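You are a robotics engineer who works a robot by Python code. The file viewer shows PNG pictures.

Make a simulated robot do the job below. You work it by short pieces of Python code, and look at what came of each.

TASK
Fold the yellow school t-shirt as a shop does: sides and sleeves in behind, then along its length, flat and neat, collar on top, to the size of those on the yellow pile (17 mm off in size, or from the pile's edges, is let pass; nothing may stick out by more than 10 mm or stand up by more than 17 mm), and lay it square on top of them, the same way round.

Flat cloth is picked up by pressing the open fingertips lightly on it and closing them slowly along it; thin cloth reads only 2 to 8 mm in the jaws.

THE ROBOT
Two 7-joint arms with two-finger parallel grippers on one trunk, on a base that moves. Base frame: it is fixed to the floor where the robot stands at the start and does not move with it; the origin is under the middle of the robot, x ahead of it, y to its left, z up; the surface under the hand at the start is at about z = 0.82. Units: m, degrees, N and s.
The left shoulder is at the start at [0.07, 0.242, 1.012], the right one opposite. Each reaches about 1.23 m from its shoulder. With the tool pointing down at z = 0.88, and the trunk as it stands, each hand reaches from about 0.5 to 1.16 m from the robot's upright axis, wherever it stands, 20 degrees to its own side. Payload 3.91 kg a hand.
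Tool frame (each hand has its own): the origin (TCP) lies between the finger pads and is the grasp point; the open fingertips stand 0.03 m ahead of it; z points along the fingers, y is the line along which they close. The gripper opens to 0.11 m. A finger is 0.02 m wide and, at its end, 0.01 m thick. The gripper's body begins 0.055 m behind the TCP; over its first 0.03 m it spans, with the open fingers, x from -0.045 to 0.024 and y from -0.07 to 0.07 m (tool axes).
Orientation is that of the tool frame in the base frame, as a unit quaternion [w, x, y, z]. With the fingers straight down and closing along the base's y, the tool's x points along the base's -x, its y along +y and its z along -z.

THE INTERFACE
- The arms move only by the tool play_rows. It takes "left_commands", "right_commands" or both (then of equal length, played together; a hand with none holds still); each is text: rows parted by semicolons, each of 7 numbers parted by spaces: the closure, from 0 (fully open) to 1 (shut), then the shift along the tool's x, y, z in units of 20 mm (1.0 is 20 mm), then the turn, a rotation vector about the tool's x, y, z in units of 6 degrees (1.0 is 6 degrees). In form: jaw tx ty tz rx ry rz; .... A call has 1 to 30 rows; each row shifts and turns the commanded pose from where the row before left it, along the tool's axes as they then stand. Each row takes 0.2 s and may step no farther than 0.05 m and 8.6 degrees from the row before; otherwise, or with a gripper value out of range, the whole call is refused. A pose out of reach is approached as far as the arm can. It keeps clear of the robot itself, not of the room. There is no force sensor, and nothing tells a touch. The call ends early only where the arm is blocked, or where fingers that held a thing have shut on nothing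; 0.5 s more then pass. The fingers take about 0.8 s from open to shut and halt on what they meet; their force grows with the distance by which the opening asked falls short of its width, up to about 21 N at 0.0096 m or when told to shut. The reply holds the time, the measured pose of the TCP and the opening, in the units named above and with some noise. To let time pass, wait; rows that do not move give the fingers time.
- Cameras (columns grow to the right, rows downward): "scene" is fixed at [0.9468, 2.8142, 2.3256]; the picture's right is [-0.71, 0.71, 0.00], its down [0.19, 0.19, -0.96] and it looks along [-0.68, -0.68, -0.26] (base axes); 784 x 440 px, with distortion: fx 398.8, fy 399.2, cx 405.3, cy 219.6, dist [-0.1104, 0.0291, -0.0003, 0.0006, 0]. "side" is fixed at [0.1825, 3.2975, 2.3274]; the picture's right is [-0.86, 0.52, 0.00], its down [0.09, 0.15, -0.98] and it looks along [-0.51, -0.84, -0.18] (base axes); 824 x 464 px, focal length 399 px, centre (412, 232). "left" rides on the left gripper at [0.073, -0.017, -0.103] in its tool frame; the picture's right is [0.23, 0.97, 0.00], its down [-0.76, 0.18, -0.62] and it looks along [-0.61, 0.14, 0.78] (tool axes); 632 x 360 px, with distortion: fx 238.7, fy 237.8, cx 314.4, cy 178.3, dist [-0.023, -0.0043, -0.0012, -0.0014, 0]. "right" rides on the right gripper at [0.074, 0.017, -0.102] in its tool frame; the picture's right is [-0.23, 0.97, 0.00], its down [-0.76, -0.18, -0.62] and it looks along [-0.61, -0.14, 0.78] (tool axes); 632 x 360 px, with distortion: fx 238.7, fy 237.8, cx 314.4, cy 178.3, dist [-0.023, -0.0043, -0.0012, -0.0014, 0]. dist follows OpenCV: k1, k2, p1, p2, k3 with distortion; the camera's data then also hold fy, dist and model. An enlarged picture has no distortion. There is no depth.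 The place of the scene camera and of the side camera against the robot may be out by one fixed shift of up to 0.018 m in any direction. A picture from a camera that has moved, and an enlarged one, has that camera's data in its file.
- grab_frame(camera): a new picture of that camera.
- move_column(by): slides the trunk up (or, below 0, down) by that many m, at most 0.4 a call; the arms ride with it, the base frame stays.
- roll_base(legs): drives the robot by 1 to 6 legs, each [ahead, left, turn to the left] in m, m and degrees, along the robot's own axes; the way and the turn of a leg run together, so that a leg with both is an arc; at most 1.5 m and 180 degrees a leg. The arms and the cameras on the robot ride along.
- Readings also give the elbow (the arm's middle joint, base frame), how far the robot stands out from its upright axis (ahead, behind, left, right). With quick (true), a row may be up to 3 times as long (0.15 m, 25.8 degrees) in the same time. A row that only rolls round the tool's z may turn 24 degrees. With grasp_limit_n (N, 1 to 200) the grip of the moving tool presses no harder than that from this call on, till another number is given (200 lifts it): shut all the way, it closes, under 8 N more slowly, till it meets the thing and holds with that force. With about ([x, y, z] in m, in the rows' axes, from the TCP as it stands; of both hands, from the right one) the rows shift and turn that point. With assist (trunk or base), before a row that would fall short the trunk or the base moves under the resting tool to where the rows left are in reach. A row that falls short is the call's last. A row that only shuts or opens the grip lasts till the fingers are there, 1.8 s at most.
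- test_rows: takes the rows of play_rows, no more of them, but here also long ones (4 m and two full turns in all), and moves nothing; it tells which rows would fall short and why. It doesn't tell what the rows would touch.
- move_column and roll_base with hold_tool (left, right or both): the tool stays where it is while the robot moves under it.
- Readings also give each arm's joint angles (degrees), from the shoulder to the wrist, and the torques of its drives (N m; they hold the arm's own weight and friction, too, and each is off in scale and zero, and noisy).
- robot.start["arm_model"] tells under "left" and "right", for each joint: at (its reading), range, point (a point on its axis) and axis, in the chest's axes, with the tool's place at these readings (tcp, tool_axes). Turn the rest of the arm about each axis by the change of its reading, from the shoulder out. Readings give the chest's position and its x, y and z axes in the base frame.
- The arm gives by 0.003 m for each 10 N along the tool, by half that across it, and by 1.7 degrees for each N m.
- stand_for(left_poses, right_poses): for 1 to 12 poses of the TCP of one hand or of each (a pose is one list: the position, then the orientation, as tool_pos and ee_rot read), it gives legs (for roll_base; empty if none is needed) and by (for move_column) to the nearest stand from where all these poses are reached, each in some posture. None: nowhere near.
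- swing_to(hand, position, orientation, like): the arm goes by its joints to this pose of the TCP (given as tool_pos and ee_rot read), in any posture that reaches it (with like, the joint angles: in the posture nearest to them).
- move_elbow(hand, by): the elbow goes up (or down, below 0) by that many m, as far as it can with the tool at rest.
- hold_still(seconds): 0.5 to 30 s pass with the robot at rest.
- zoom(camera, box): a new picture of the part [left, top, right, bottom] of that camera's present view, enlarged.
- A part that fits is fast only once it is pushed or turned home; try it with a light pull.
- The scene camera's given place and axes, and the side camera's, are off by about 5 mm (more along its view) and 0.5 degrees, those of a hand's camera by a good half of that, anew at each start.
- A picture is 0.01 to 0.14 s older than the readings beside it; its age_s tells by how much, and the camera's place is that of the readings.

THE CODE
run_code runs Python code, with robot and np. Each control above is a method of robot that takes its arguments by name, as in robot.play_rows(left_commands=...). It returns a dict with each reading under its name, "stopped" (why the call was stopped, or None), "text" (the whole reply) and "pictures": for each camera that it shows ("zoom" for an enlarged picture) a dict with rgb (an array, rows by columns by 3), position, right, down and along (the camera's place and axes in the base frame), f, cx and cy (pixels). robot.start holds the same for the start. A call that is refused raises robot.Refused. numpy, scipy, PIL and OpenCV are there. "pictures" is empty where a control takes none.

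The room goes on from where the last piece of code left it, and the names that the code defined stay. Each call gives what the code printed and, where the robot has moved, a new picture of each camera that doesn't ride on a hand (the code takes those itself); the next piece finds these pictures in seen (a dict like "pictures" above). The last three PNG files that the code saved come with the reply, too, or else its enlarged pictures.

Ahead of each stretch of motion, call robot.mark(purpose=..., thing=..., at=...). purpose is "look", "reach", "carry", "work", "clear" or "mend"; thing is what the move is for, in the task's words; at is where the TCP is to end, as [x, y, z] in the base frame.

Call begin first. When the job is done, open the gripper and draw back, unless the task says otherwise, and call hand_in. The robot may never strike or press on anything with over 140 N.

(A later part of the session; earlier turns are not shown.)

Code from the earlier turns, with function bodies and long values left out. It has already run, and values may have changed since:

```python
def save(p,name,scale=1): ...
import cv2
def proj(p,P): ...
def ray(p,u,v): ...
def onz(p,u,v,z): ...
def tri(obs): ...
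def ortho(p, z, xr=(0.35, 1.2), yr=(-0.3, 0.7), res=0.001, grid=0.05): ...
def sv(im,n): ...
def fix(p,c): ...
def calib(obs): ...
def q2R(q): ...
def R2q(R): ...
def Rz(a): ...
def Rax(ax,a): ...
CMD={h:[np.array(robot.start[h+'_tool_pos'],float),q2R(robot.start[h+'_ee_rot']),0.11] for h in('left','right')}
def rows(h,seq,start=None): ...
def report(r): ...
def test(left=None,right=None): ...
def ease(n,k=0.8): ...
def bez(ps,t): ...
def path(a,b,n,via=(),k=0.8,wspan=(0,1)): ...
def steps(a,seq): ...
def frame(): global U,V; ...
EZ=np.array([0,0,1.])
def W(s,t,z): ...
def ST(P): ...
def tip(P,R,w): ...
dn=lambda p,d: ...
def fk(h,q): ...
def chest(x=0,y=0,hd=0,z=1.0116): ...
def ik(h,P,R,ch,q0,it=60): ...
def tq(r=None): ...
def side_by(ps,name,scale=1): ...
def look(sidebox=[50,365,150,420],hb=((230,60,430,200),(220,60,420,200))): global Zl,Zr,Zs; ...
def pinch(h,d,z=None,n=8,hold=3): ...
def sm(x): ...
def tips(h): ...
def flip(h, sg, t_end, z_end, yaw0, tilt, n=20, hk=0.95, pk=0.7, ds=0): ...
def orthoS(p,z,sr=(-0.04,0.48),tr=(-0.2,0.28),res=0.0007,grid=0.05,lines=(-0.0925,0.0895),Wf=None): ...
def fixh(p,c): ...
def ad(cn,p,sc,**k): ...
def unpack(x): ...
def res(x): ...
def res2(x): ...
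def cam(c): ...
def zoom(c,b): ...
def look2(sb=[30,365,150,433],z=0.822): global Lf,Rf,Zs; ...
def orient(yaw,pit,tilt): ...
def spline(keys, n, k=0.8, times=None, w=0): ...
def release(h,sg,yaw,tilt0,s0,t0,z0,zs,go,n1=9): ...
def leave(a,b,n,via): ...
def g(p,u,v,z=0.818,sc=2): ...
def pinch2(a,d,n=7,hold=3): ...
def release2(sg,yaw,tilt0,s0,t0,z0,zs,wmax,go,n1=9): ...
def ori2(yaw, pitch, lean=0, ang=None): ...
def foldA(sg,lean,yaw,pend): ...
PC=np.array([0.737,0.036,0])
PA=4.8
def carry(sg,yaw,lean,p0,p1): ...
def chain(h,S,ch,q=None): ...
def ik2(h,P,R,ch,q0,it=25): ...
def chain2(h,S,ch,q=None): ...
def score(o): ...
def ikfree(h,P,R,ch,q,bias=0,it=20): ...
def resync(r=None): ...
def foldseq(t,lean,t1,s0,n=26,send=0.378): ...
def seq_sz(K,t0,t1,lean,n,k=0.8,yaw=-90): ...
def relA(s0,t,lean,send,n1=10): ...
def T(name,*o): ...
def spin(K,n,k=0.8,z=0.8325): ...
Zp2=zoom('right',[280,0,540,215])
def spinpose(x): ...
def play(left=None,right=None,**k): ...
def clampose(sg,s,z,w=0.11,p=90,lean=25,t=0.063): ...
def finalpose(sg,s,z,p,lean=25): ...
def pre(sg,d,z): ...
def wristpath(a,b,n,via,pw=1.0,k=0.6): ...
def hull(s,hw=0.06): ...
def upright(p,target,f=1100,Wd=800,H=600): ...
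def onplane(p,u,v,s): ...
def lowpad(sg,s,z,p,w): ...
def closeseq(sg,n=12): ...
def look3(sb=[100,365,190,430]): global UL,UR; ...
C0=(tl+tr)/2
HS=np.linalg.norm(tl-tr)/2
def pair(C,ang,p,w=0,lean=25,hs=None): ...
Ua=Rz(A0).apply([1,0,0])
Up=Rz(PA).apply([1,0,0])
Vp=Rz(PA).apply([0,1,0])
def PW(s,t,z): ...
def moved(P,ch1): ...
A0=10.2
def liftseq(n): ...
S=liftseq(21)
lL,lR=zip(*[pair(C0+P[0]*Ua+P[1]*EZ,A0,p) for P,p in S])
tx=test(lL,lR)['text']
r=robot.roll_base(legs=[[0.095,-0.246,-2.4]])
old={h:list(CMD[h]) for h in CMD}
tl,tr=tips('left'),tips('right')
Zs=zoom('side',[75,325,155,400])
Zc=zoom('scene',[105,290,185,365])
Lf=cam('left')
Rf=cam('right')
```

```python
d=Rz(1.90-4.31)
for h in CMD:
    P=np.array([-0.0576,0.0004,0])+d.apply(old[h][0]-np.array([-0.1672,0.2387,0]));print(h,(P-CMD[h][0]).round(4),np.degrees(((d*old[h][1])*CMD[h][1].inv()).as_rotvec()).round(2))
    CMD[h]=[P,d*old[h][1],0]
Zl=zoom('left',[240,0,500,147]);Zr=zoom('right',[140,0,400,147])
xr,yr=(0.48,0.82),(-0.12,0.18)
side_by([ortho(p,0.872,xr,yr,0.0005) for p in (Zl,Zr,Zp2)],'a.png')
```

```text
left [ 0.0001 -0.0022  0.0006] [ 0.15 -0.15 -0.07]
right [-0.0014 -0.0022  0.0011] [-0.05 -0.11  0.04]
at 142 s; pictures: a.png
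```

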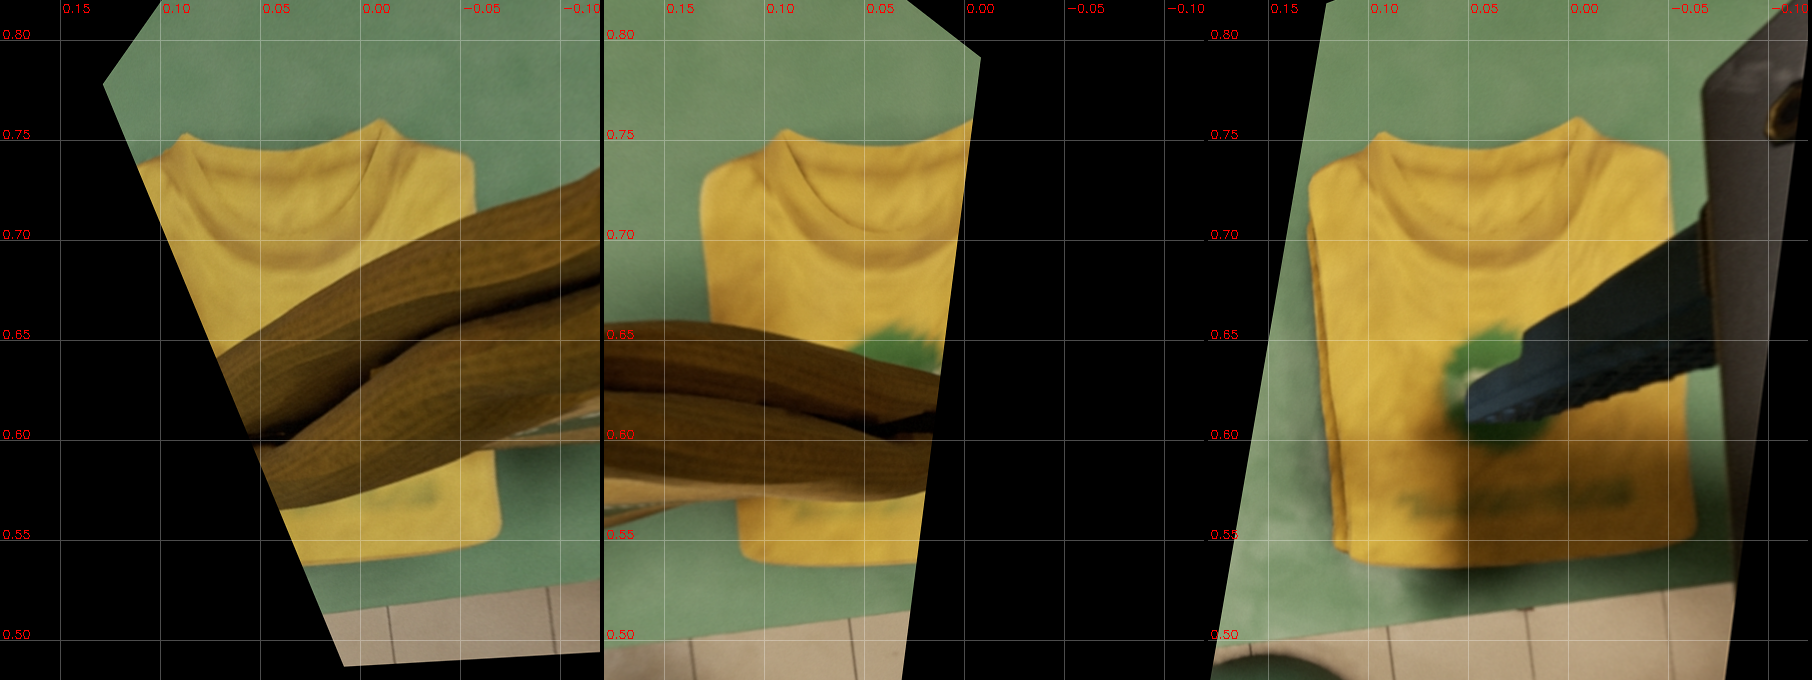

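```python
def PST(P): d=np.asarray(P,float)-np.array([PC[0],PC[1],0]);return np.array([d@Up,d@Vp,d[2]])
def vortho(p,t,sr=(-0.26,0.10),zr=(0.80,1.16),res=0.0005,grid=0.02):
    ss=np.arange(sr[1],sr[0],-res);zs=np.arange(zr[1],zr[0],-res)
    Z,S_=np.meshgrid(zs,ss,indexing='ij')
    P=np.array([PC[0],PC[1],0])+S_[...,None]*Up+t*Vp+Z[...,None]*EZ
    uv=proj(p,P).astype(np.float32)
    im=cv2.remap(np.ascontiguousarray(p['rgb']).astype(np.uint8),uv[...,0],uv[...,1],cv2.INTER_CUBIC)
    if grid:
        ov=im.copy()
        for z in np.arange(np.ceil(zr[0]/grid)*grid,zr[1],grid):
            r=int(round((zr[1]-z)/res));cv2.line(ov,(0,r),(im.shape[1],r),(255,255,255),1)
        for s in np.arange(np.ceil(sr[0]/grid)*grid,sr[1],grid):
            c=int(round((sr[1]-s)/res));cv2.line(ov,(c,0),(c,im.shape[0]),(255,255,255),1)
        im=cv2.addWeighted(ov,0.2,im,0.8,0)
        for z in np.arange(np.ceil(zr[0]/grid)*grid,zr[1],grid):
            r=int(round((zr[1]-z)/res));cv2.putText(im,'%.2f'%z,(2,r-2),0,0.4,(255,0,0),1)
        for s in np.arange(np.ceil(sr[0]/grid)*grid,sr[1],grid):
            c=int(round((sr[1]-s)/res));cv2.putText(im,'%d'%round(s*1000),(c+2,12),0,0.4,(255,0,0),1)
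    return im
tl,tr=tips('left'),tips('right');print(PST(tl).round(4),PST(tr).round(4))
side_by([vortho(Zs,0.09),vortho(Zc,0.09)],'a.png',1.2)
print(PST(tri([(Zs,657/1.5,382/1.5),(Zc,640/1.5,388/1.5)])[0]))
```

```text
[-0.1369  0.0612  1.11  ] [-0.1314 -0.0448  1.11  ]
[-0.13765095  0.11466999  0.94673437]
at 142 s; pictures: a.png
```

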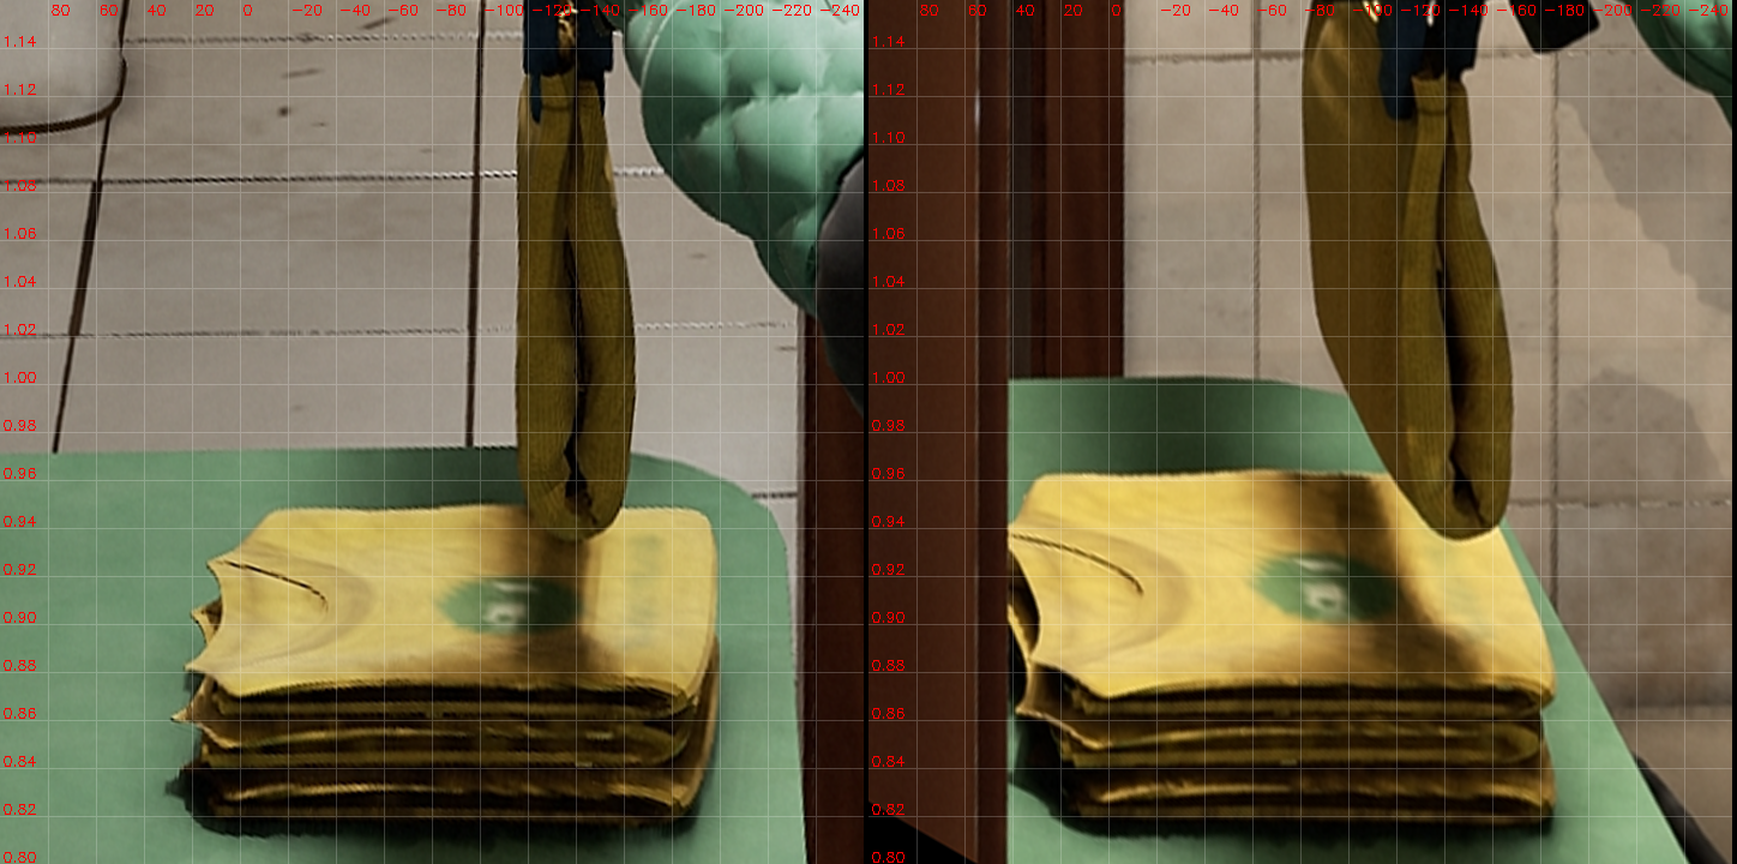

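```python
def pp(s,t,z,p,w=0,ang=None): return pair(PW(s,t,z),PA if ang is None else ang,p,w)
cur=np.r_[PST((tl+tr)/2),0,7.79]
def pairpath(keys,n,k=0.8):
    S=[]
    for t in ease(n,k):
        x=bez([np.array(a,float) for a in keys],t);S.append(pp(x[0],x[1],x[2],x[3],0,x[4]))
    return list(zip(*S))
k1=[-0.170,0,1.058,-12,PA]
aL,aR=pairpath([cur,[-0.17,0,1.10,-6,PA],k1],8)
print(steps(CMD['left'],aL));tx=test(aL,aR)['text'];print(tx)
def look4(t=0.09):
    global Zs,Zc,Lf,Rf
    Zs=zoom('side',[75,330,155,400]);Zc=zoom('scene',[105,295,185,365]);Lf=cam('left');Rf=cam('right')
    side_by([vortho(Zs,t,zr=(0.80,1.10)),vortho(Zc,t,zr=(0.80,1.10))],'a.png',1.2);side_by([Lf,Rf],'b.png',1.4)
if tx.startswith('every'):
    robot.mark(purpose='carry',thing='yellow school t-shirt',at=[float(x) for x in PW(-0.003,0,0.90)])
    r=play(aL,aR);look4()
```

```text
(np.float64(0.0111), np.float64(2.23))
every row is in reach
left [0.5657 0.0879 1.0851] err mm [-2.   0.1  0.5] deg [-0.2  0.3  0.3] w 0.0076 elb [0.374, 0.628, 1.235]
right [ 0.5783 -0.0432  1.0845] err mm [-0.4  0.1 -0.1] deg [ 0.3 -0.1 -0.1] w 0.0083 elb [0.42, -0.58, 1.326]
t 143.7 stopped None
at 144 s; pictures: scene, side, a.png, b.png
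```

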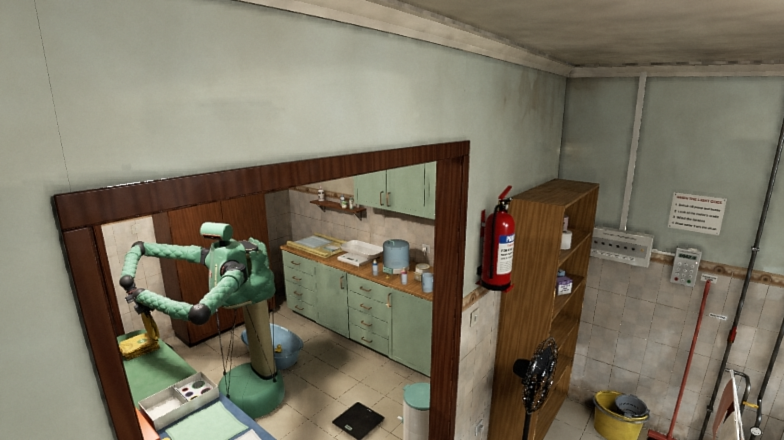

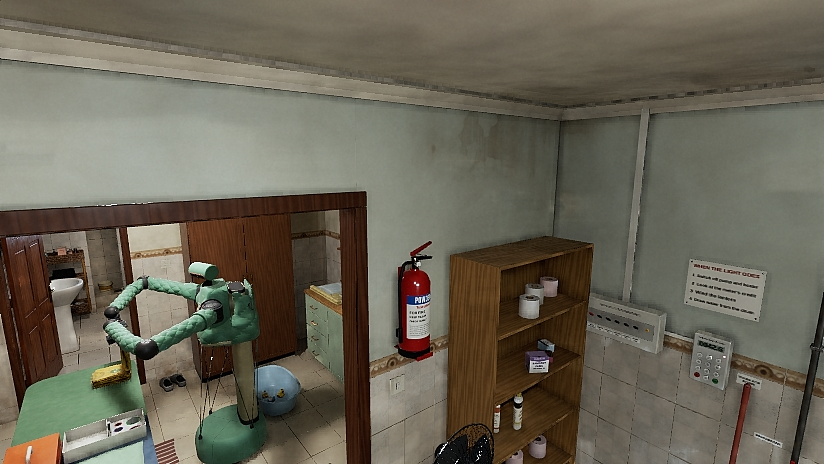

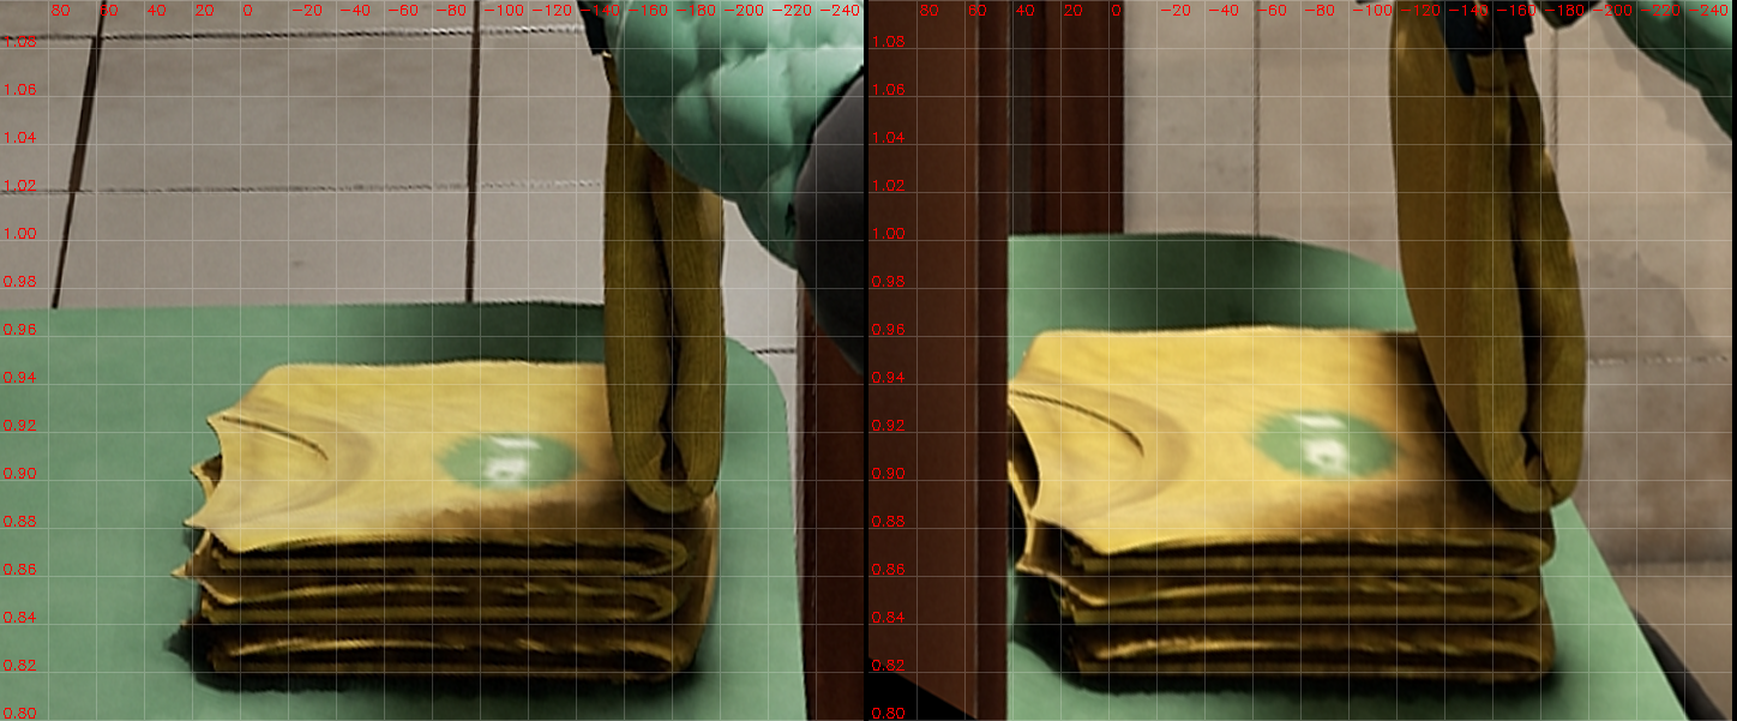

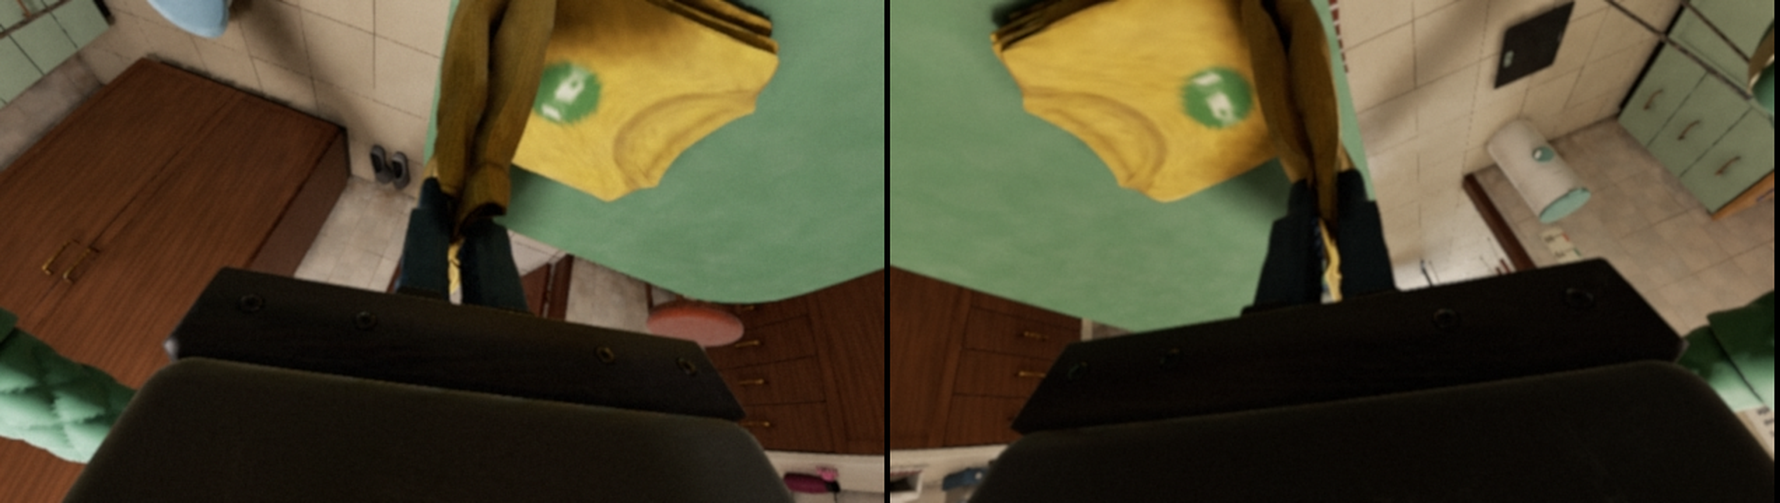

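```python
from scipy.interpolate import PchipInterpolator as PI_
th=[-2,8,20,35,55,80,90];rho=PI_(th,[0.153,0.149,0.146,0.145,0.149,0.157,0.159]);pit=PI_(th,[-10,-11,-15,-23,-38,-58,-65])
def arcp(a,t=0,dz=0): 
    return pp(-0.187+float(rho(a))*np.sin(np.radians(a)),t,0.891+float(rho(a))*np.cos(np.radians(a))+dz,float(pit(a)))
S=[pp(-0.175,0,1.057,-12),pp(-0.184,0,1.054,-11),pp(-0.191,0,1.050,-10),pp(-0.194,0,1.045,-10)]+[arcp(a) for a in(0,3,7,12,18,24,30,36,41,45,48,50)]
bL,bR=zip(*S);print(steps(CMD['left'],bL))
full=S+[arcp(a) for a in(55,60,65,70,75,80,85,90)]
tx=test(*zip(*full))['text'];print(tx)
if tx.startswith('every'):
    r=play(bL,bR);look4()
```

```text
(np.float64(0.0169), np.float64(3.63))
every row is in reach
left [0.6706 0.0967 1.009 ] err mm [-2.5  0.1  0.5] deg [-0.4 -0.   0. ] w 0.0075 elb [0.421, 0.568, 1.181]
right [ 0.683  -0.0339  1.0087] err mm [-1.1  0.5  0.2] deg [ 0.4 -0.  -0.1] w 0.0083 elb [0.48, -0.502, 1.259]
t 147.9 stopped None
at 148 s; pictures: scene, side, a.png, b.png
```

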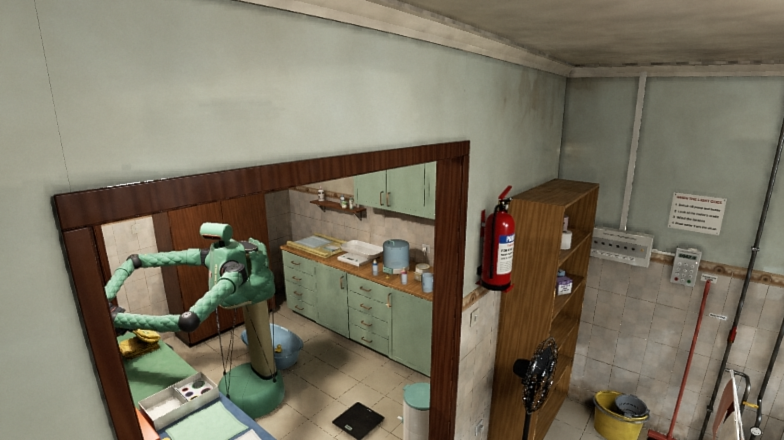

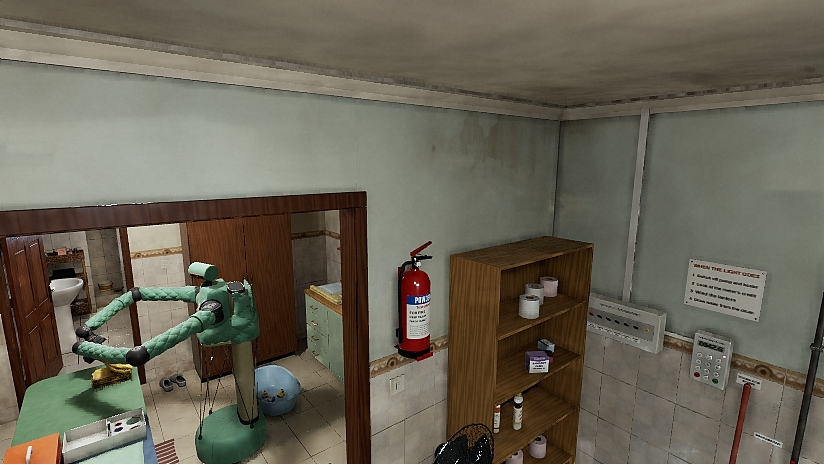

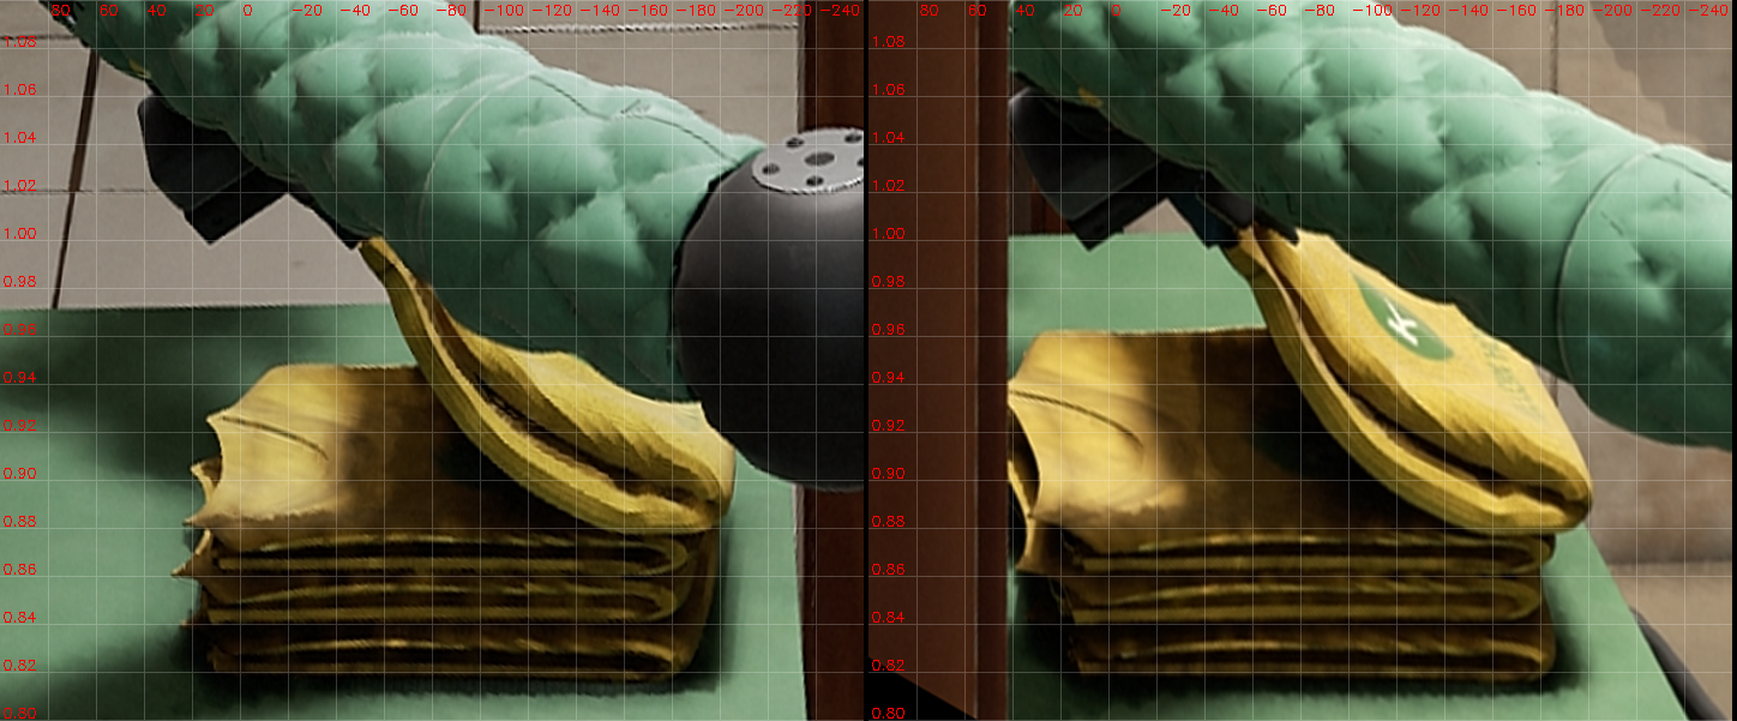

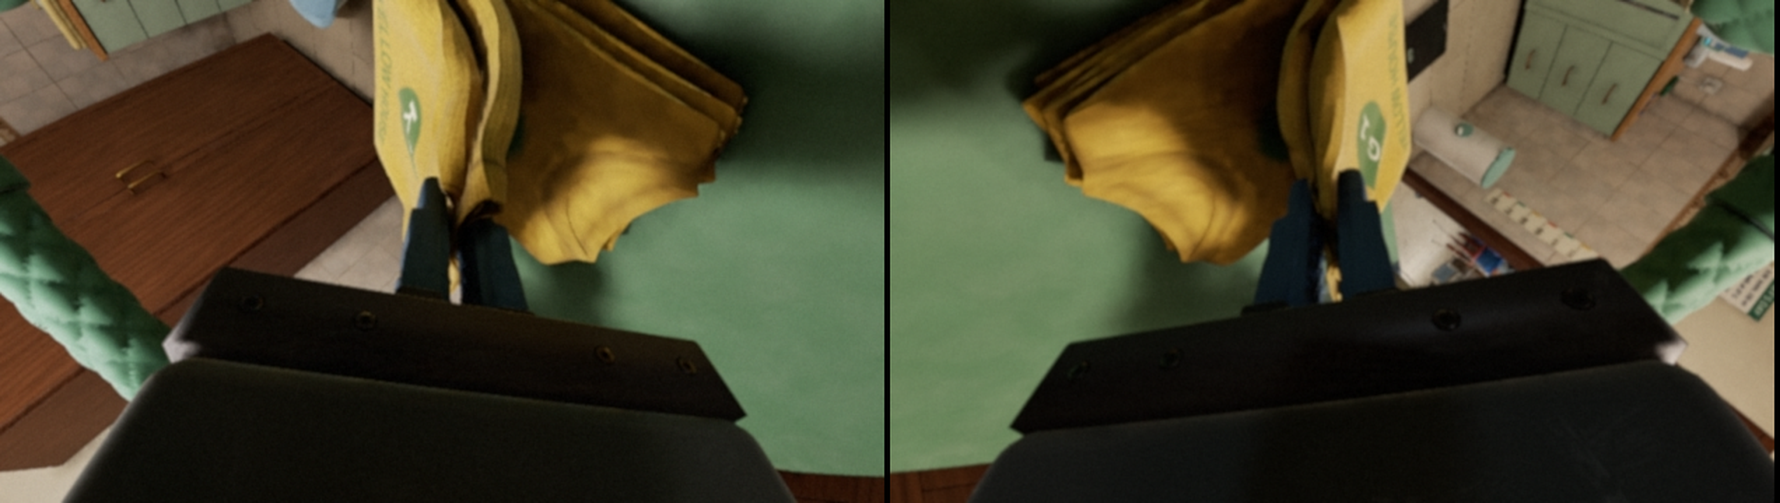

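```python
rho=PI_([35,50,65,80,90],[0.145,0.148,0.154,0.160,0.161]);pit=PI_([35,50,65,80,90],[-23,-34,-47,-60,-66])
S=[arcp(a) for a in(52,55,59,64,69,73,77,80,82,83)]
bL,bR=zip(*S);print(steps(CMD['left'],bL))
tx=test(bL,bR)['text'];print(tx)
if tx.startswith('every'):
    r=play(bL,bR);look4();print(PST(tips('left')),PST(tips('right')))
```

```text
(np.float64(0.0158), np.float64(4.47))
every row is in reach
left [0.725  0.1017 0.9232] err mm [-2.8  0.5 -0.1] deg [ 0.1 -0.2  0.2] w 0.0073 elb [0.459, 0.485, 1.112]
right [ 0.7381 -0.0291  0.9232] err mm [-0.7  0.7 -0.1] deg [ 0.3 -0.2 -0.3] w 0.0083 elb [0.518, -0.404, 1.173]
t 151.0 stopped None
[-0.02775376  0.05305893  0.91055298] [-0.02775376 -0.05305893  0.91055298]
at 151 s; pictures: scene, side, a.png, b.png
```

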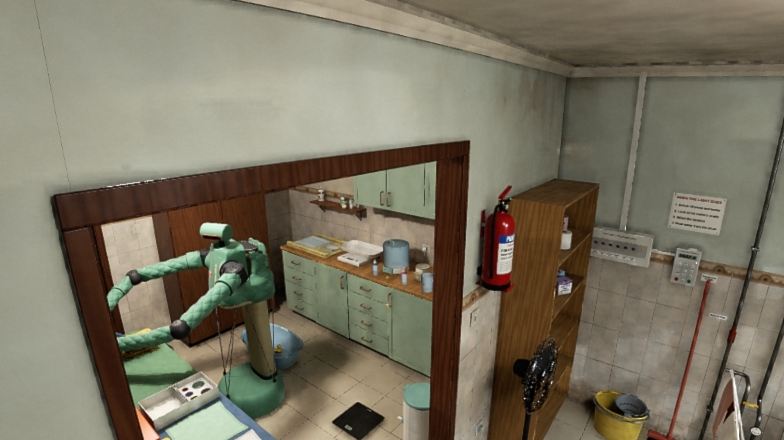

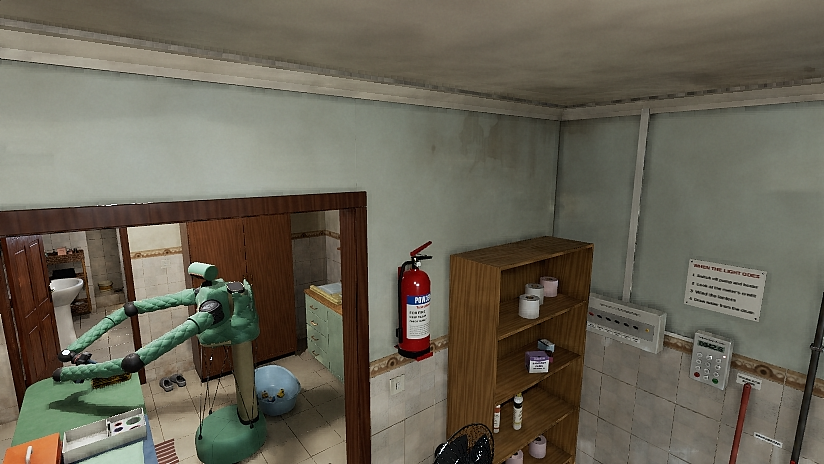

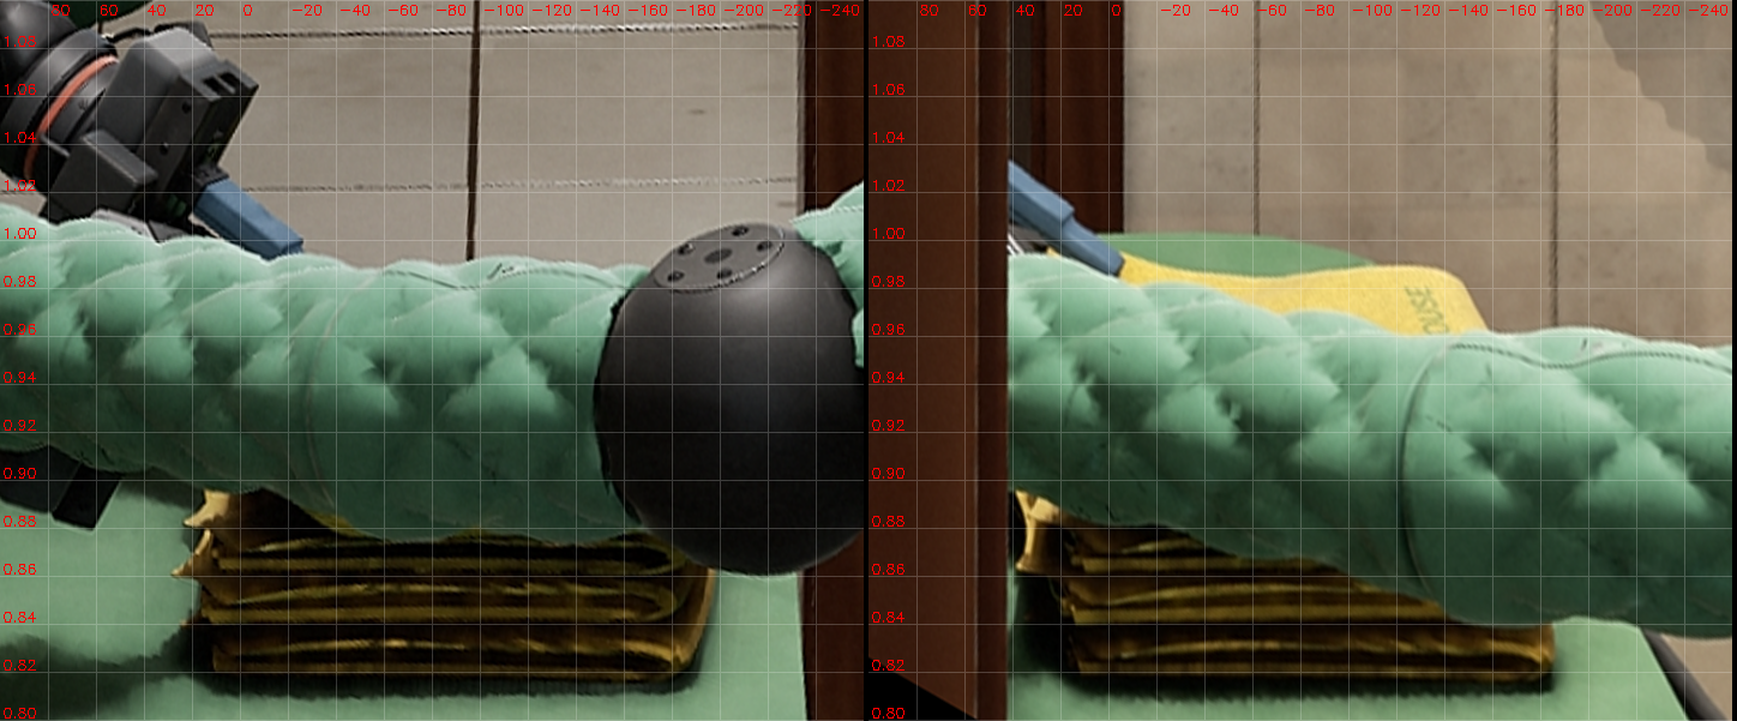

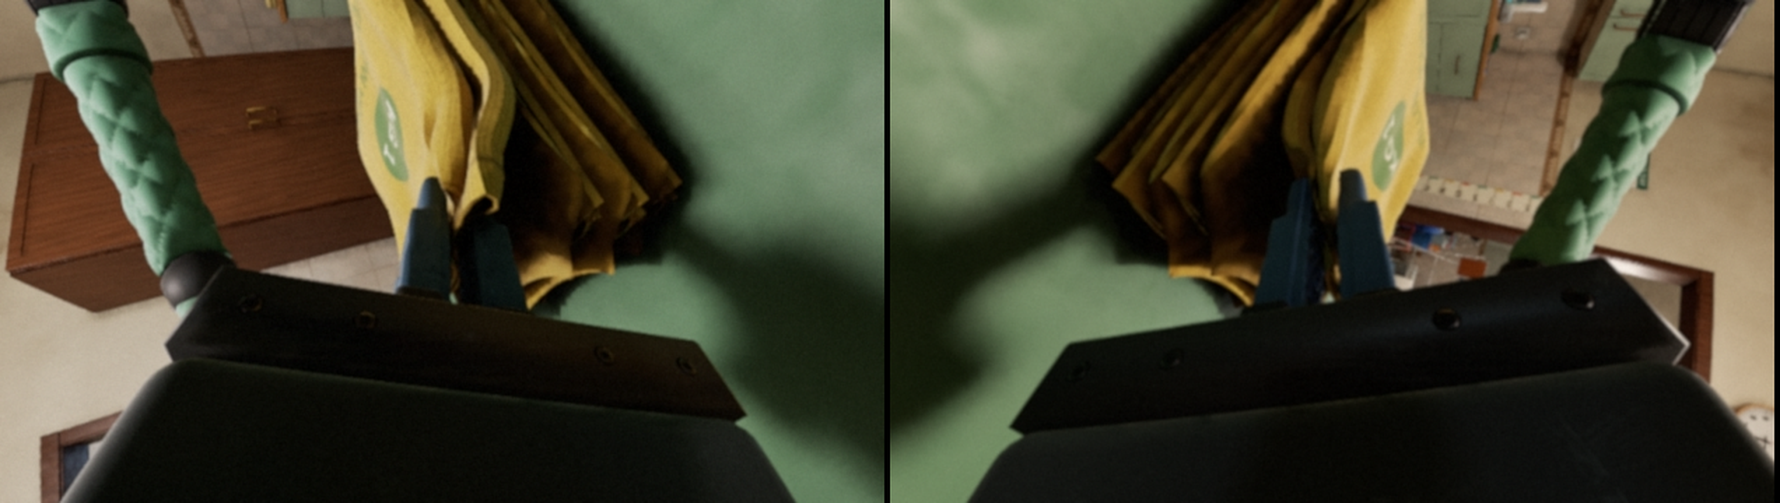

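```python
Zl=zoom('left',[210,0,510,250]);Zr=zoom('right',[122,0,422,250])
print(PST(Zl['position']).round(3),PST(Zr['position']).round(3))
def virt(p,at,f,size=(900,700)):
    o=np.array(p['position']);a=at-o;a/=np.linalg.norm(a);r=np.cross(a,EZ);r/=np.linalg.norm(r);d=np.cross(a,r)
    u,v=np.meshgrid(np.arange(size[0])-size[0]/2,np.arange(size[1])-size[1]/2)
    P=o+a+u[...,None]/f*r+v[...,None]/f*d
    uv=proj(p,P).astype(np.float32)
    im=cv2.remap(np.ascontiguousarray(p['rgb']).astype(np.uint8),uv[...,0],uv[...,1],cv2.INTER_CUBIC)
    return dict(rgb=im,position=o,right=r,down=d,along=a,f=f,cx=size[0]/2,cy=size[1]/2)
def gam(p,gm=0.6):
    q=dict(p);q['rgb']=(255*(p['rgb']/255.)**gm).astype(np.uint8);return q
UL=virt(Zl,PW(-0.05,0.07,0.885),950);UR=virt(Zr,PW(-0.05,-0.07,0.885),950)
side_by([gam(UL),gam(UR)],'a.png',1.0)
```

```text
[0.037 0.175 0.97 ] [ 0.039 -0.171  0.966]
at 151 s; pictures: a.png
```

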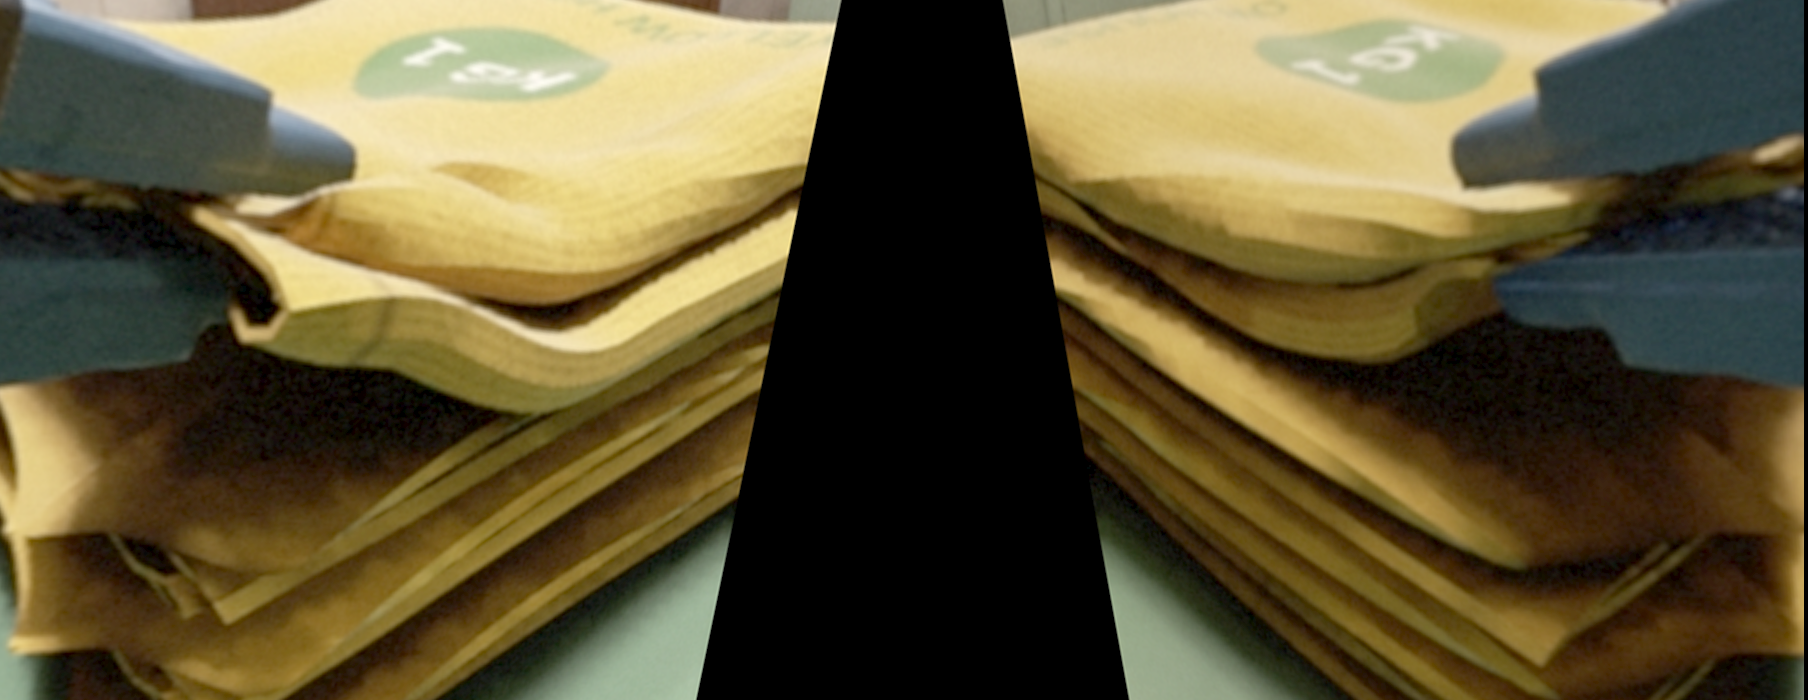

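```python
for nm,p,pts in(('L',UL,[(540,408),(650,360),(760,290),(450,430),(330,560)]),('R',UR,[(476,360),(300,305),(200,235),(430,460),(300,395),(620,565)])):
    for u,v in pts: print(nm,u,v,[PST(onz(p,u,v,z)).round(4)[:2] for z in(0.872,0.878)])
print(PST(tri([(UL,480,65),(UR,1380-904,60)])[0]))
print(PST(tri([(UL,505,72),(UR,1385-904,62)])[0]))
print(PST(g(Zp2,0,0)*0+np.array([0.622,0.030,0.872])))
```

```text
L 540 408 [array([-0.0632,  0.0792]), array([-0.057 ,  0.0851])]
L 650 360 [array([-0.0906,  0.0812]), array([-0.0828,  0.087 ])]
L 760 290 [array([-0.1311,  0.0779]), array([-0.1208,  0.0839])]
L 450 430 [array([-0.0467,  0.074 ]), array([-0.0415,  0.0802])]
L 330 560 [array([-0.0134,  0.087 ]), array([-0.0103,  0.0924])]
R 476 360 [array([-0.0582, -0.0533]), array([-0.052 , -0.0608])]
R 300 305 [array([-0.0999, -0.0607]), array([-0.091 , -0.0678])]
R 200 235 [array([-0.1451, -0.0531]), array([-0.1333, -0.0606])]
R 430 460 [array([-0.044 , -0.0818]), array([-0.0387, -0.0875])]
R 300 395 [array([-0.0741, -0.0831]), array([-0.0669, -0.0887])]
R 620 565 [array([-0.0079, -0.0819]), array([-0.0049, -0.0876])]
[-0.11038133  0.00784505  0.90877242]
[-0.11333014  0.01311421  0.9073029 ]
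[-0.11509875  0.00364399  0.872     ]
at 151 s; pictures: none, as the robot has not moved
```

```python
def pp2(s,t,z,p,hs,w=0,ds=0.001):
    a,b=pair(PW(s,t,z),PA,p,w,hs=hs);return (a[0]+ds*Up,a[1],a[2]),(b[0]-ds*Up,b[1],b[2])
k0=np.array([-0.0278,0,0.9106,float(pit(83)),HS]);k1=np.array([-0.0245,-0.006,0.893,-67,HS+0.002])
S=[pp2(*bez([k0,np.array([-0.025,-0.006,0.906,-65,HS+0.002]),k1],t),ds=0.001*t) for t in ease(5,0.7)]
bL,bR=zip(*S);tx=test(bL,bR)['text'];print(tx)
def look5(at=(-0.05,0.07,0.885),f=950):
    global Zl,Zr,UL,UR
    Zl=zoom('left',[210,0,510,250]);Zr=zoom('right',[122,0,422,250])
    UL=virt(Zl,PW(*at),f);UR=virt(Zr,PW(at[0],-at[1],at[2]),f);side_by([gam(UL),gam(UR)],'a.png',1.0)
if tx.startswith('every'):
    r=play(bL,bR);look5();print(r['text'])
```

```text
every row is in reach
left [0.7315 0.0981 0.9039] err mm [-1.9  0.5  0.3] deg [-0.1  0.1  0.1] w 0.0073 elb [0.464, 0.464, 1.094]
right [ 0.7428 -0.037   0.9033] err mm [ 0.1  0.5 -0.3] deg [ 0.1  0.4 -0.1] w 0.0083 elb [0.519, -0.389, 1.15]
t 152.9 stopped None
time: 152.9
left_tool_pos: [0.7315, 0.0981, 0.9039]
left_ee_rot: [-0.232, 0.462, 0.68, -0.52]
left_grip_width: 0.0073
left_joint angles: [72.7, 25.9, -88.4, 64.8, 142.7, -103.7, -29.4]
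left_joint torques: [52.2, 2.95, 12.29, 4.39, 1.4, -0.39, -0.1]
left_elbow: [0.464, 0.464, 1.094]
right_tool_pos: [0.7428, -0.037, 0.9033]
right_ee_rot: [-0.276, -0.516, 0.638, 0.5]
right_grip_width: 0.0083
right_joint angles: [80.7, 21.7, -104.3, 60.6, 151.5, -105.4, -39.1]
right_joint torques: [53.96, 2.46, 13.46, 2.4, 0.19, -0.74, 0.27]
right_elbow: [0.519, -0.389, 1.15]
left joints allow a turn about the tool's z of: [150.0, -210.0]
right joints allow a turn about the tool's z of: [220.0, -140.0]
trunk travel left (down, up): [-0.687, 0.253]
robot x, y, heading: [-0.0707, -0.0003, 1.9]
stands out: [1.04, 0.27, 0.53, 0.5]
chest position: [-0.0552, 0.0003, 1.2416]
chest axes: [[0.9994, 0.0331, -0.0133], [-0.0331, 0.9995, 0.0008], [0.0134, -0.0003, 0.9999]]
at 153 s; pictures: scene, side, a.png
```

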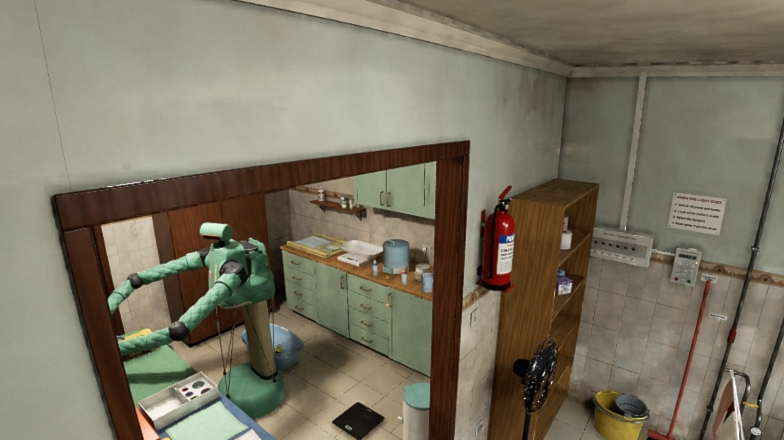

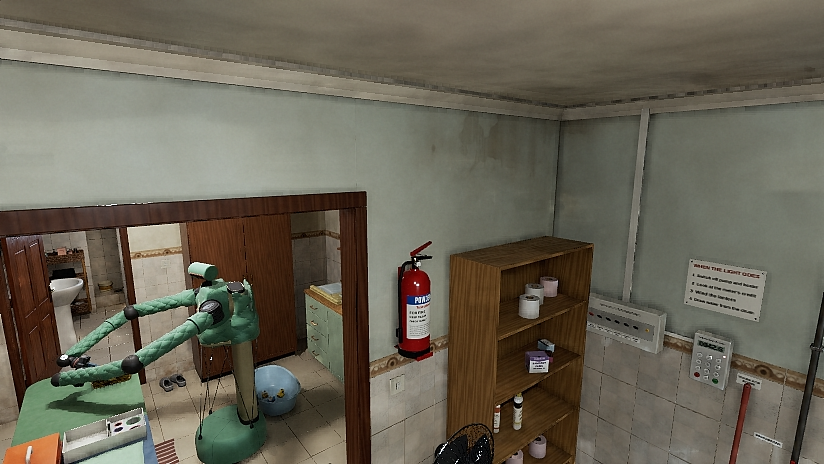

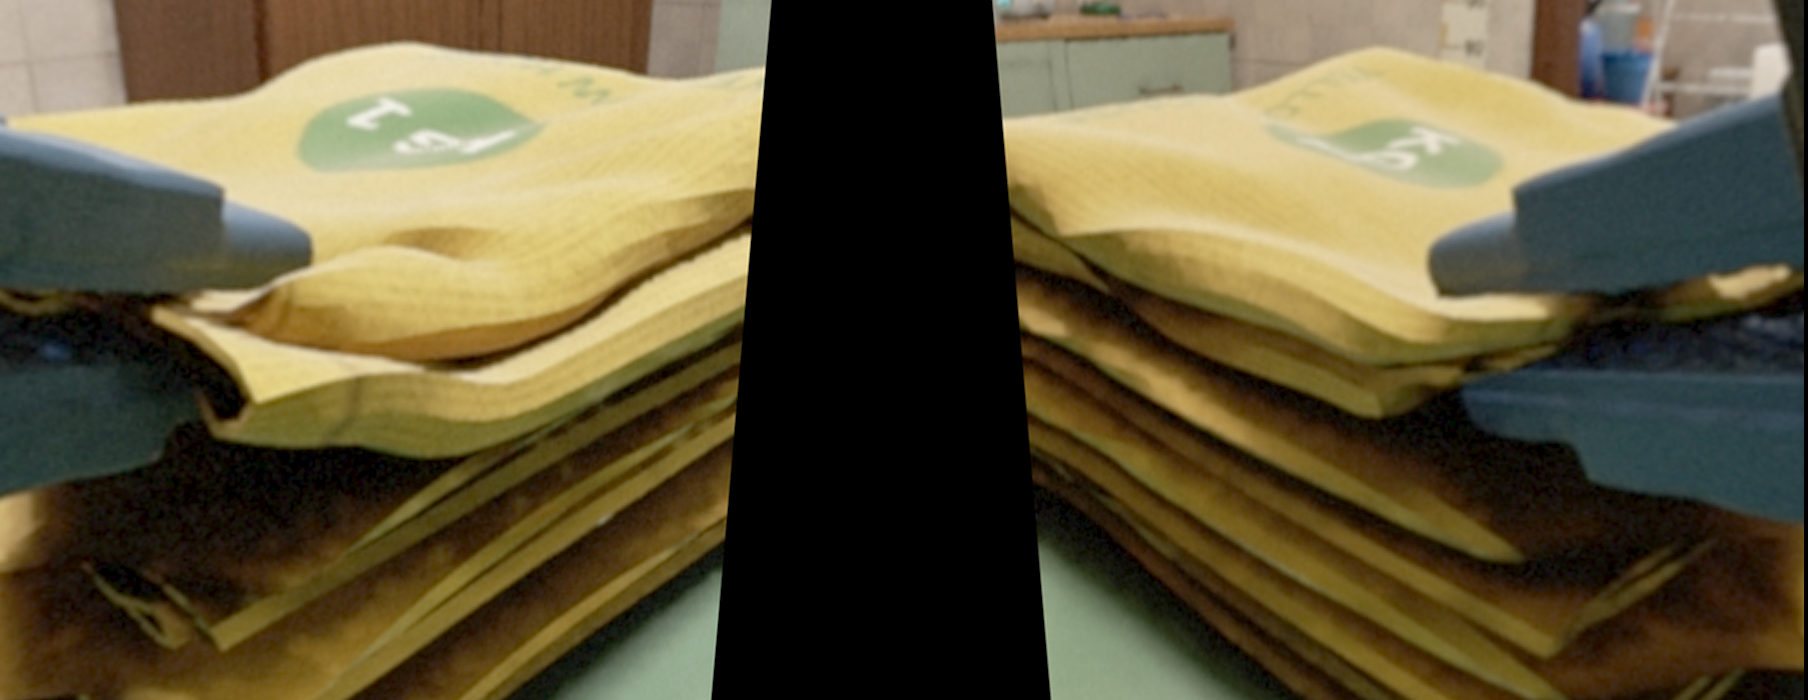

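```python
for nm,p,pts in(('L',UL,[(450,457),(600,385),(730,310),(215,435)]),('R',UR,[(476,415),(300,350),(200,285),(430,475),(300,410),(620,560)])):
    for u,v in pts: print(nm,u,v,[PST(onz(p,u,v,z)).round(4)[:2] for z in(0.872,0.878)])
print(PST(tri([(UL,420,130),(UR,1385-904,152)])[0]))
Zs=zoom('side',[85,352,150,398]);Zc=zoom('scene',[112,320,172,364]);side_by([Zs,Zc],'b.png',1.1)
def ont(p,u,v,t):
    o,d=ray(p,u,v);o2=PST(o);d2=np.array([d@Up,d@Vp,d[2]]);return o2+d2*(t-o2[1])/d2[1]
print('hump R',[ont(UR,1378-904,47,t).round(3) for t in(0.03,0.05,0.07)])
print('hump L',[ont(UL,410,42,t).round(3) for t in(-0.03,-0.05,-0.07)])
```

```text
L 450 457 [array([-0.042 ,  0.0784]), array([-0.0349,  0.0857])]
L 600 385 [array([-0.0789,  0.0788]), array([-0.0689,  0.0861])]
L 730 310 [array([-0.1279,  0.0754]), array([-0.114,  0.083])]
L 215 435 [array([-0.0194,  0.047 ]), array([-0.0141,  0.0568])]
R 476 415 [array([-0.0483, -0.0652]), array([-0.0401, -0.075 ])]
R 300 350 [array([-0.0948, -0.0652]), array([-0.0827, -0.075 ])]
R 200 285 [array([-0.1471, -0.0528]), array([-0.1305, -0.0637])]
R 430 475 [array([-0.0398, -0.0861]), array([-0.0324, -0.0941])]
R 300 410 [array([-0.0726, -0.0839]), array([-0.0624, -0.0921])]
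R 620 560 [array([-0.0061, -0.0865]), array([-0.0016, -0.0944])]
[-0.10437689  0.00296371  0.90272479]
hump R [array([-0.13 ,  0.03 ,  0.925]), array([-0.146,  0.05 ,  0.923]), array([-0.163,  0.07 ,  0.921])]
hump L [array([-0.131, -0.03 ,  0.919]), array([-0.149, -0.05 ,  0.916]), array([-0.166, -0.07 ,  0.913])]
at 153 s; pictures: b.png
```

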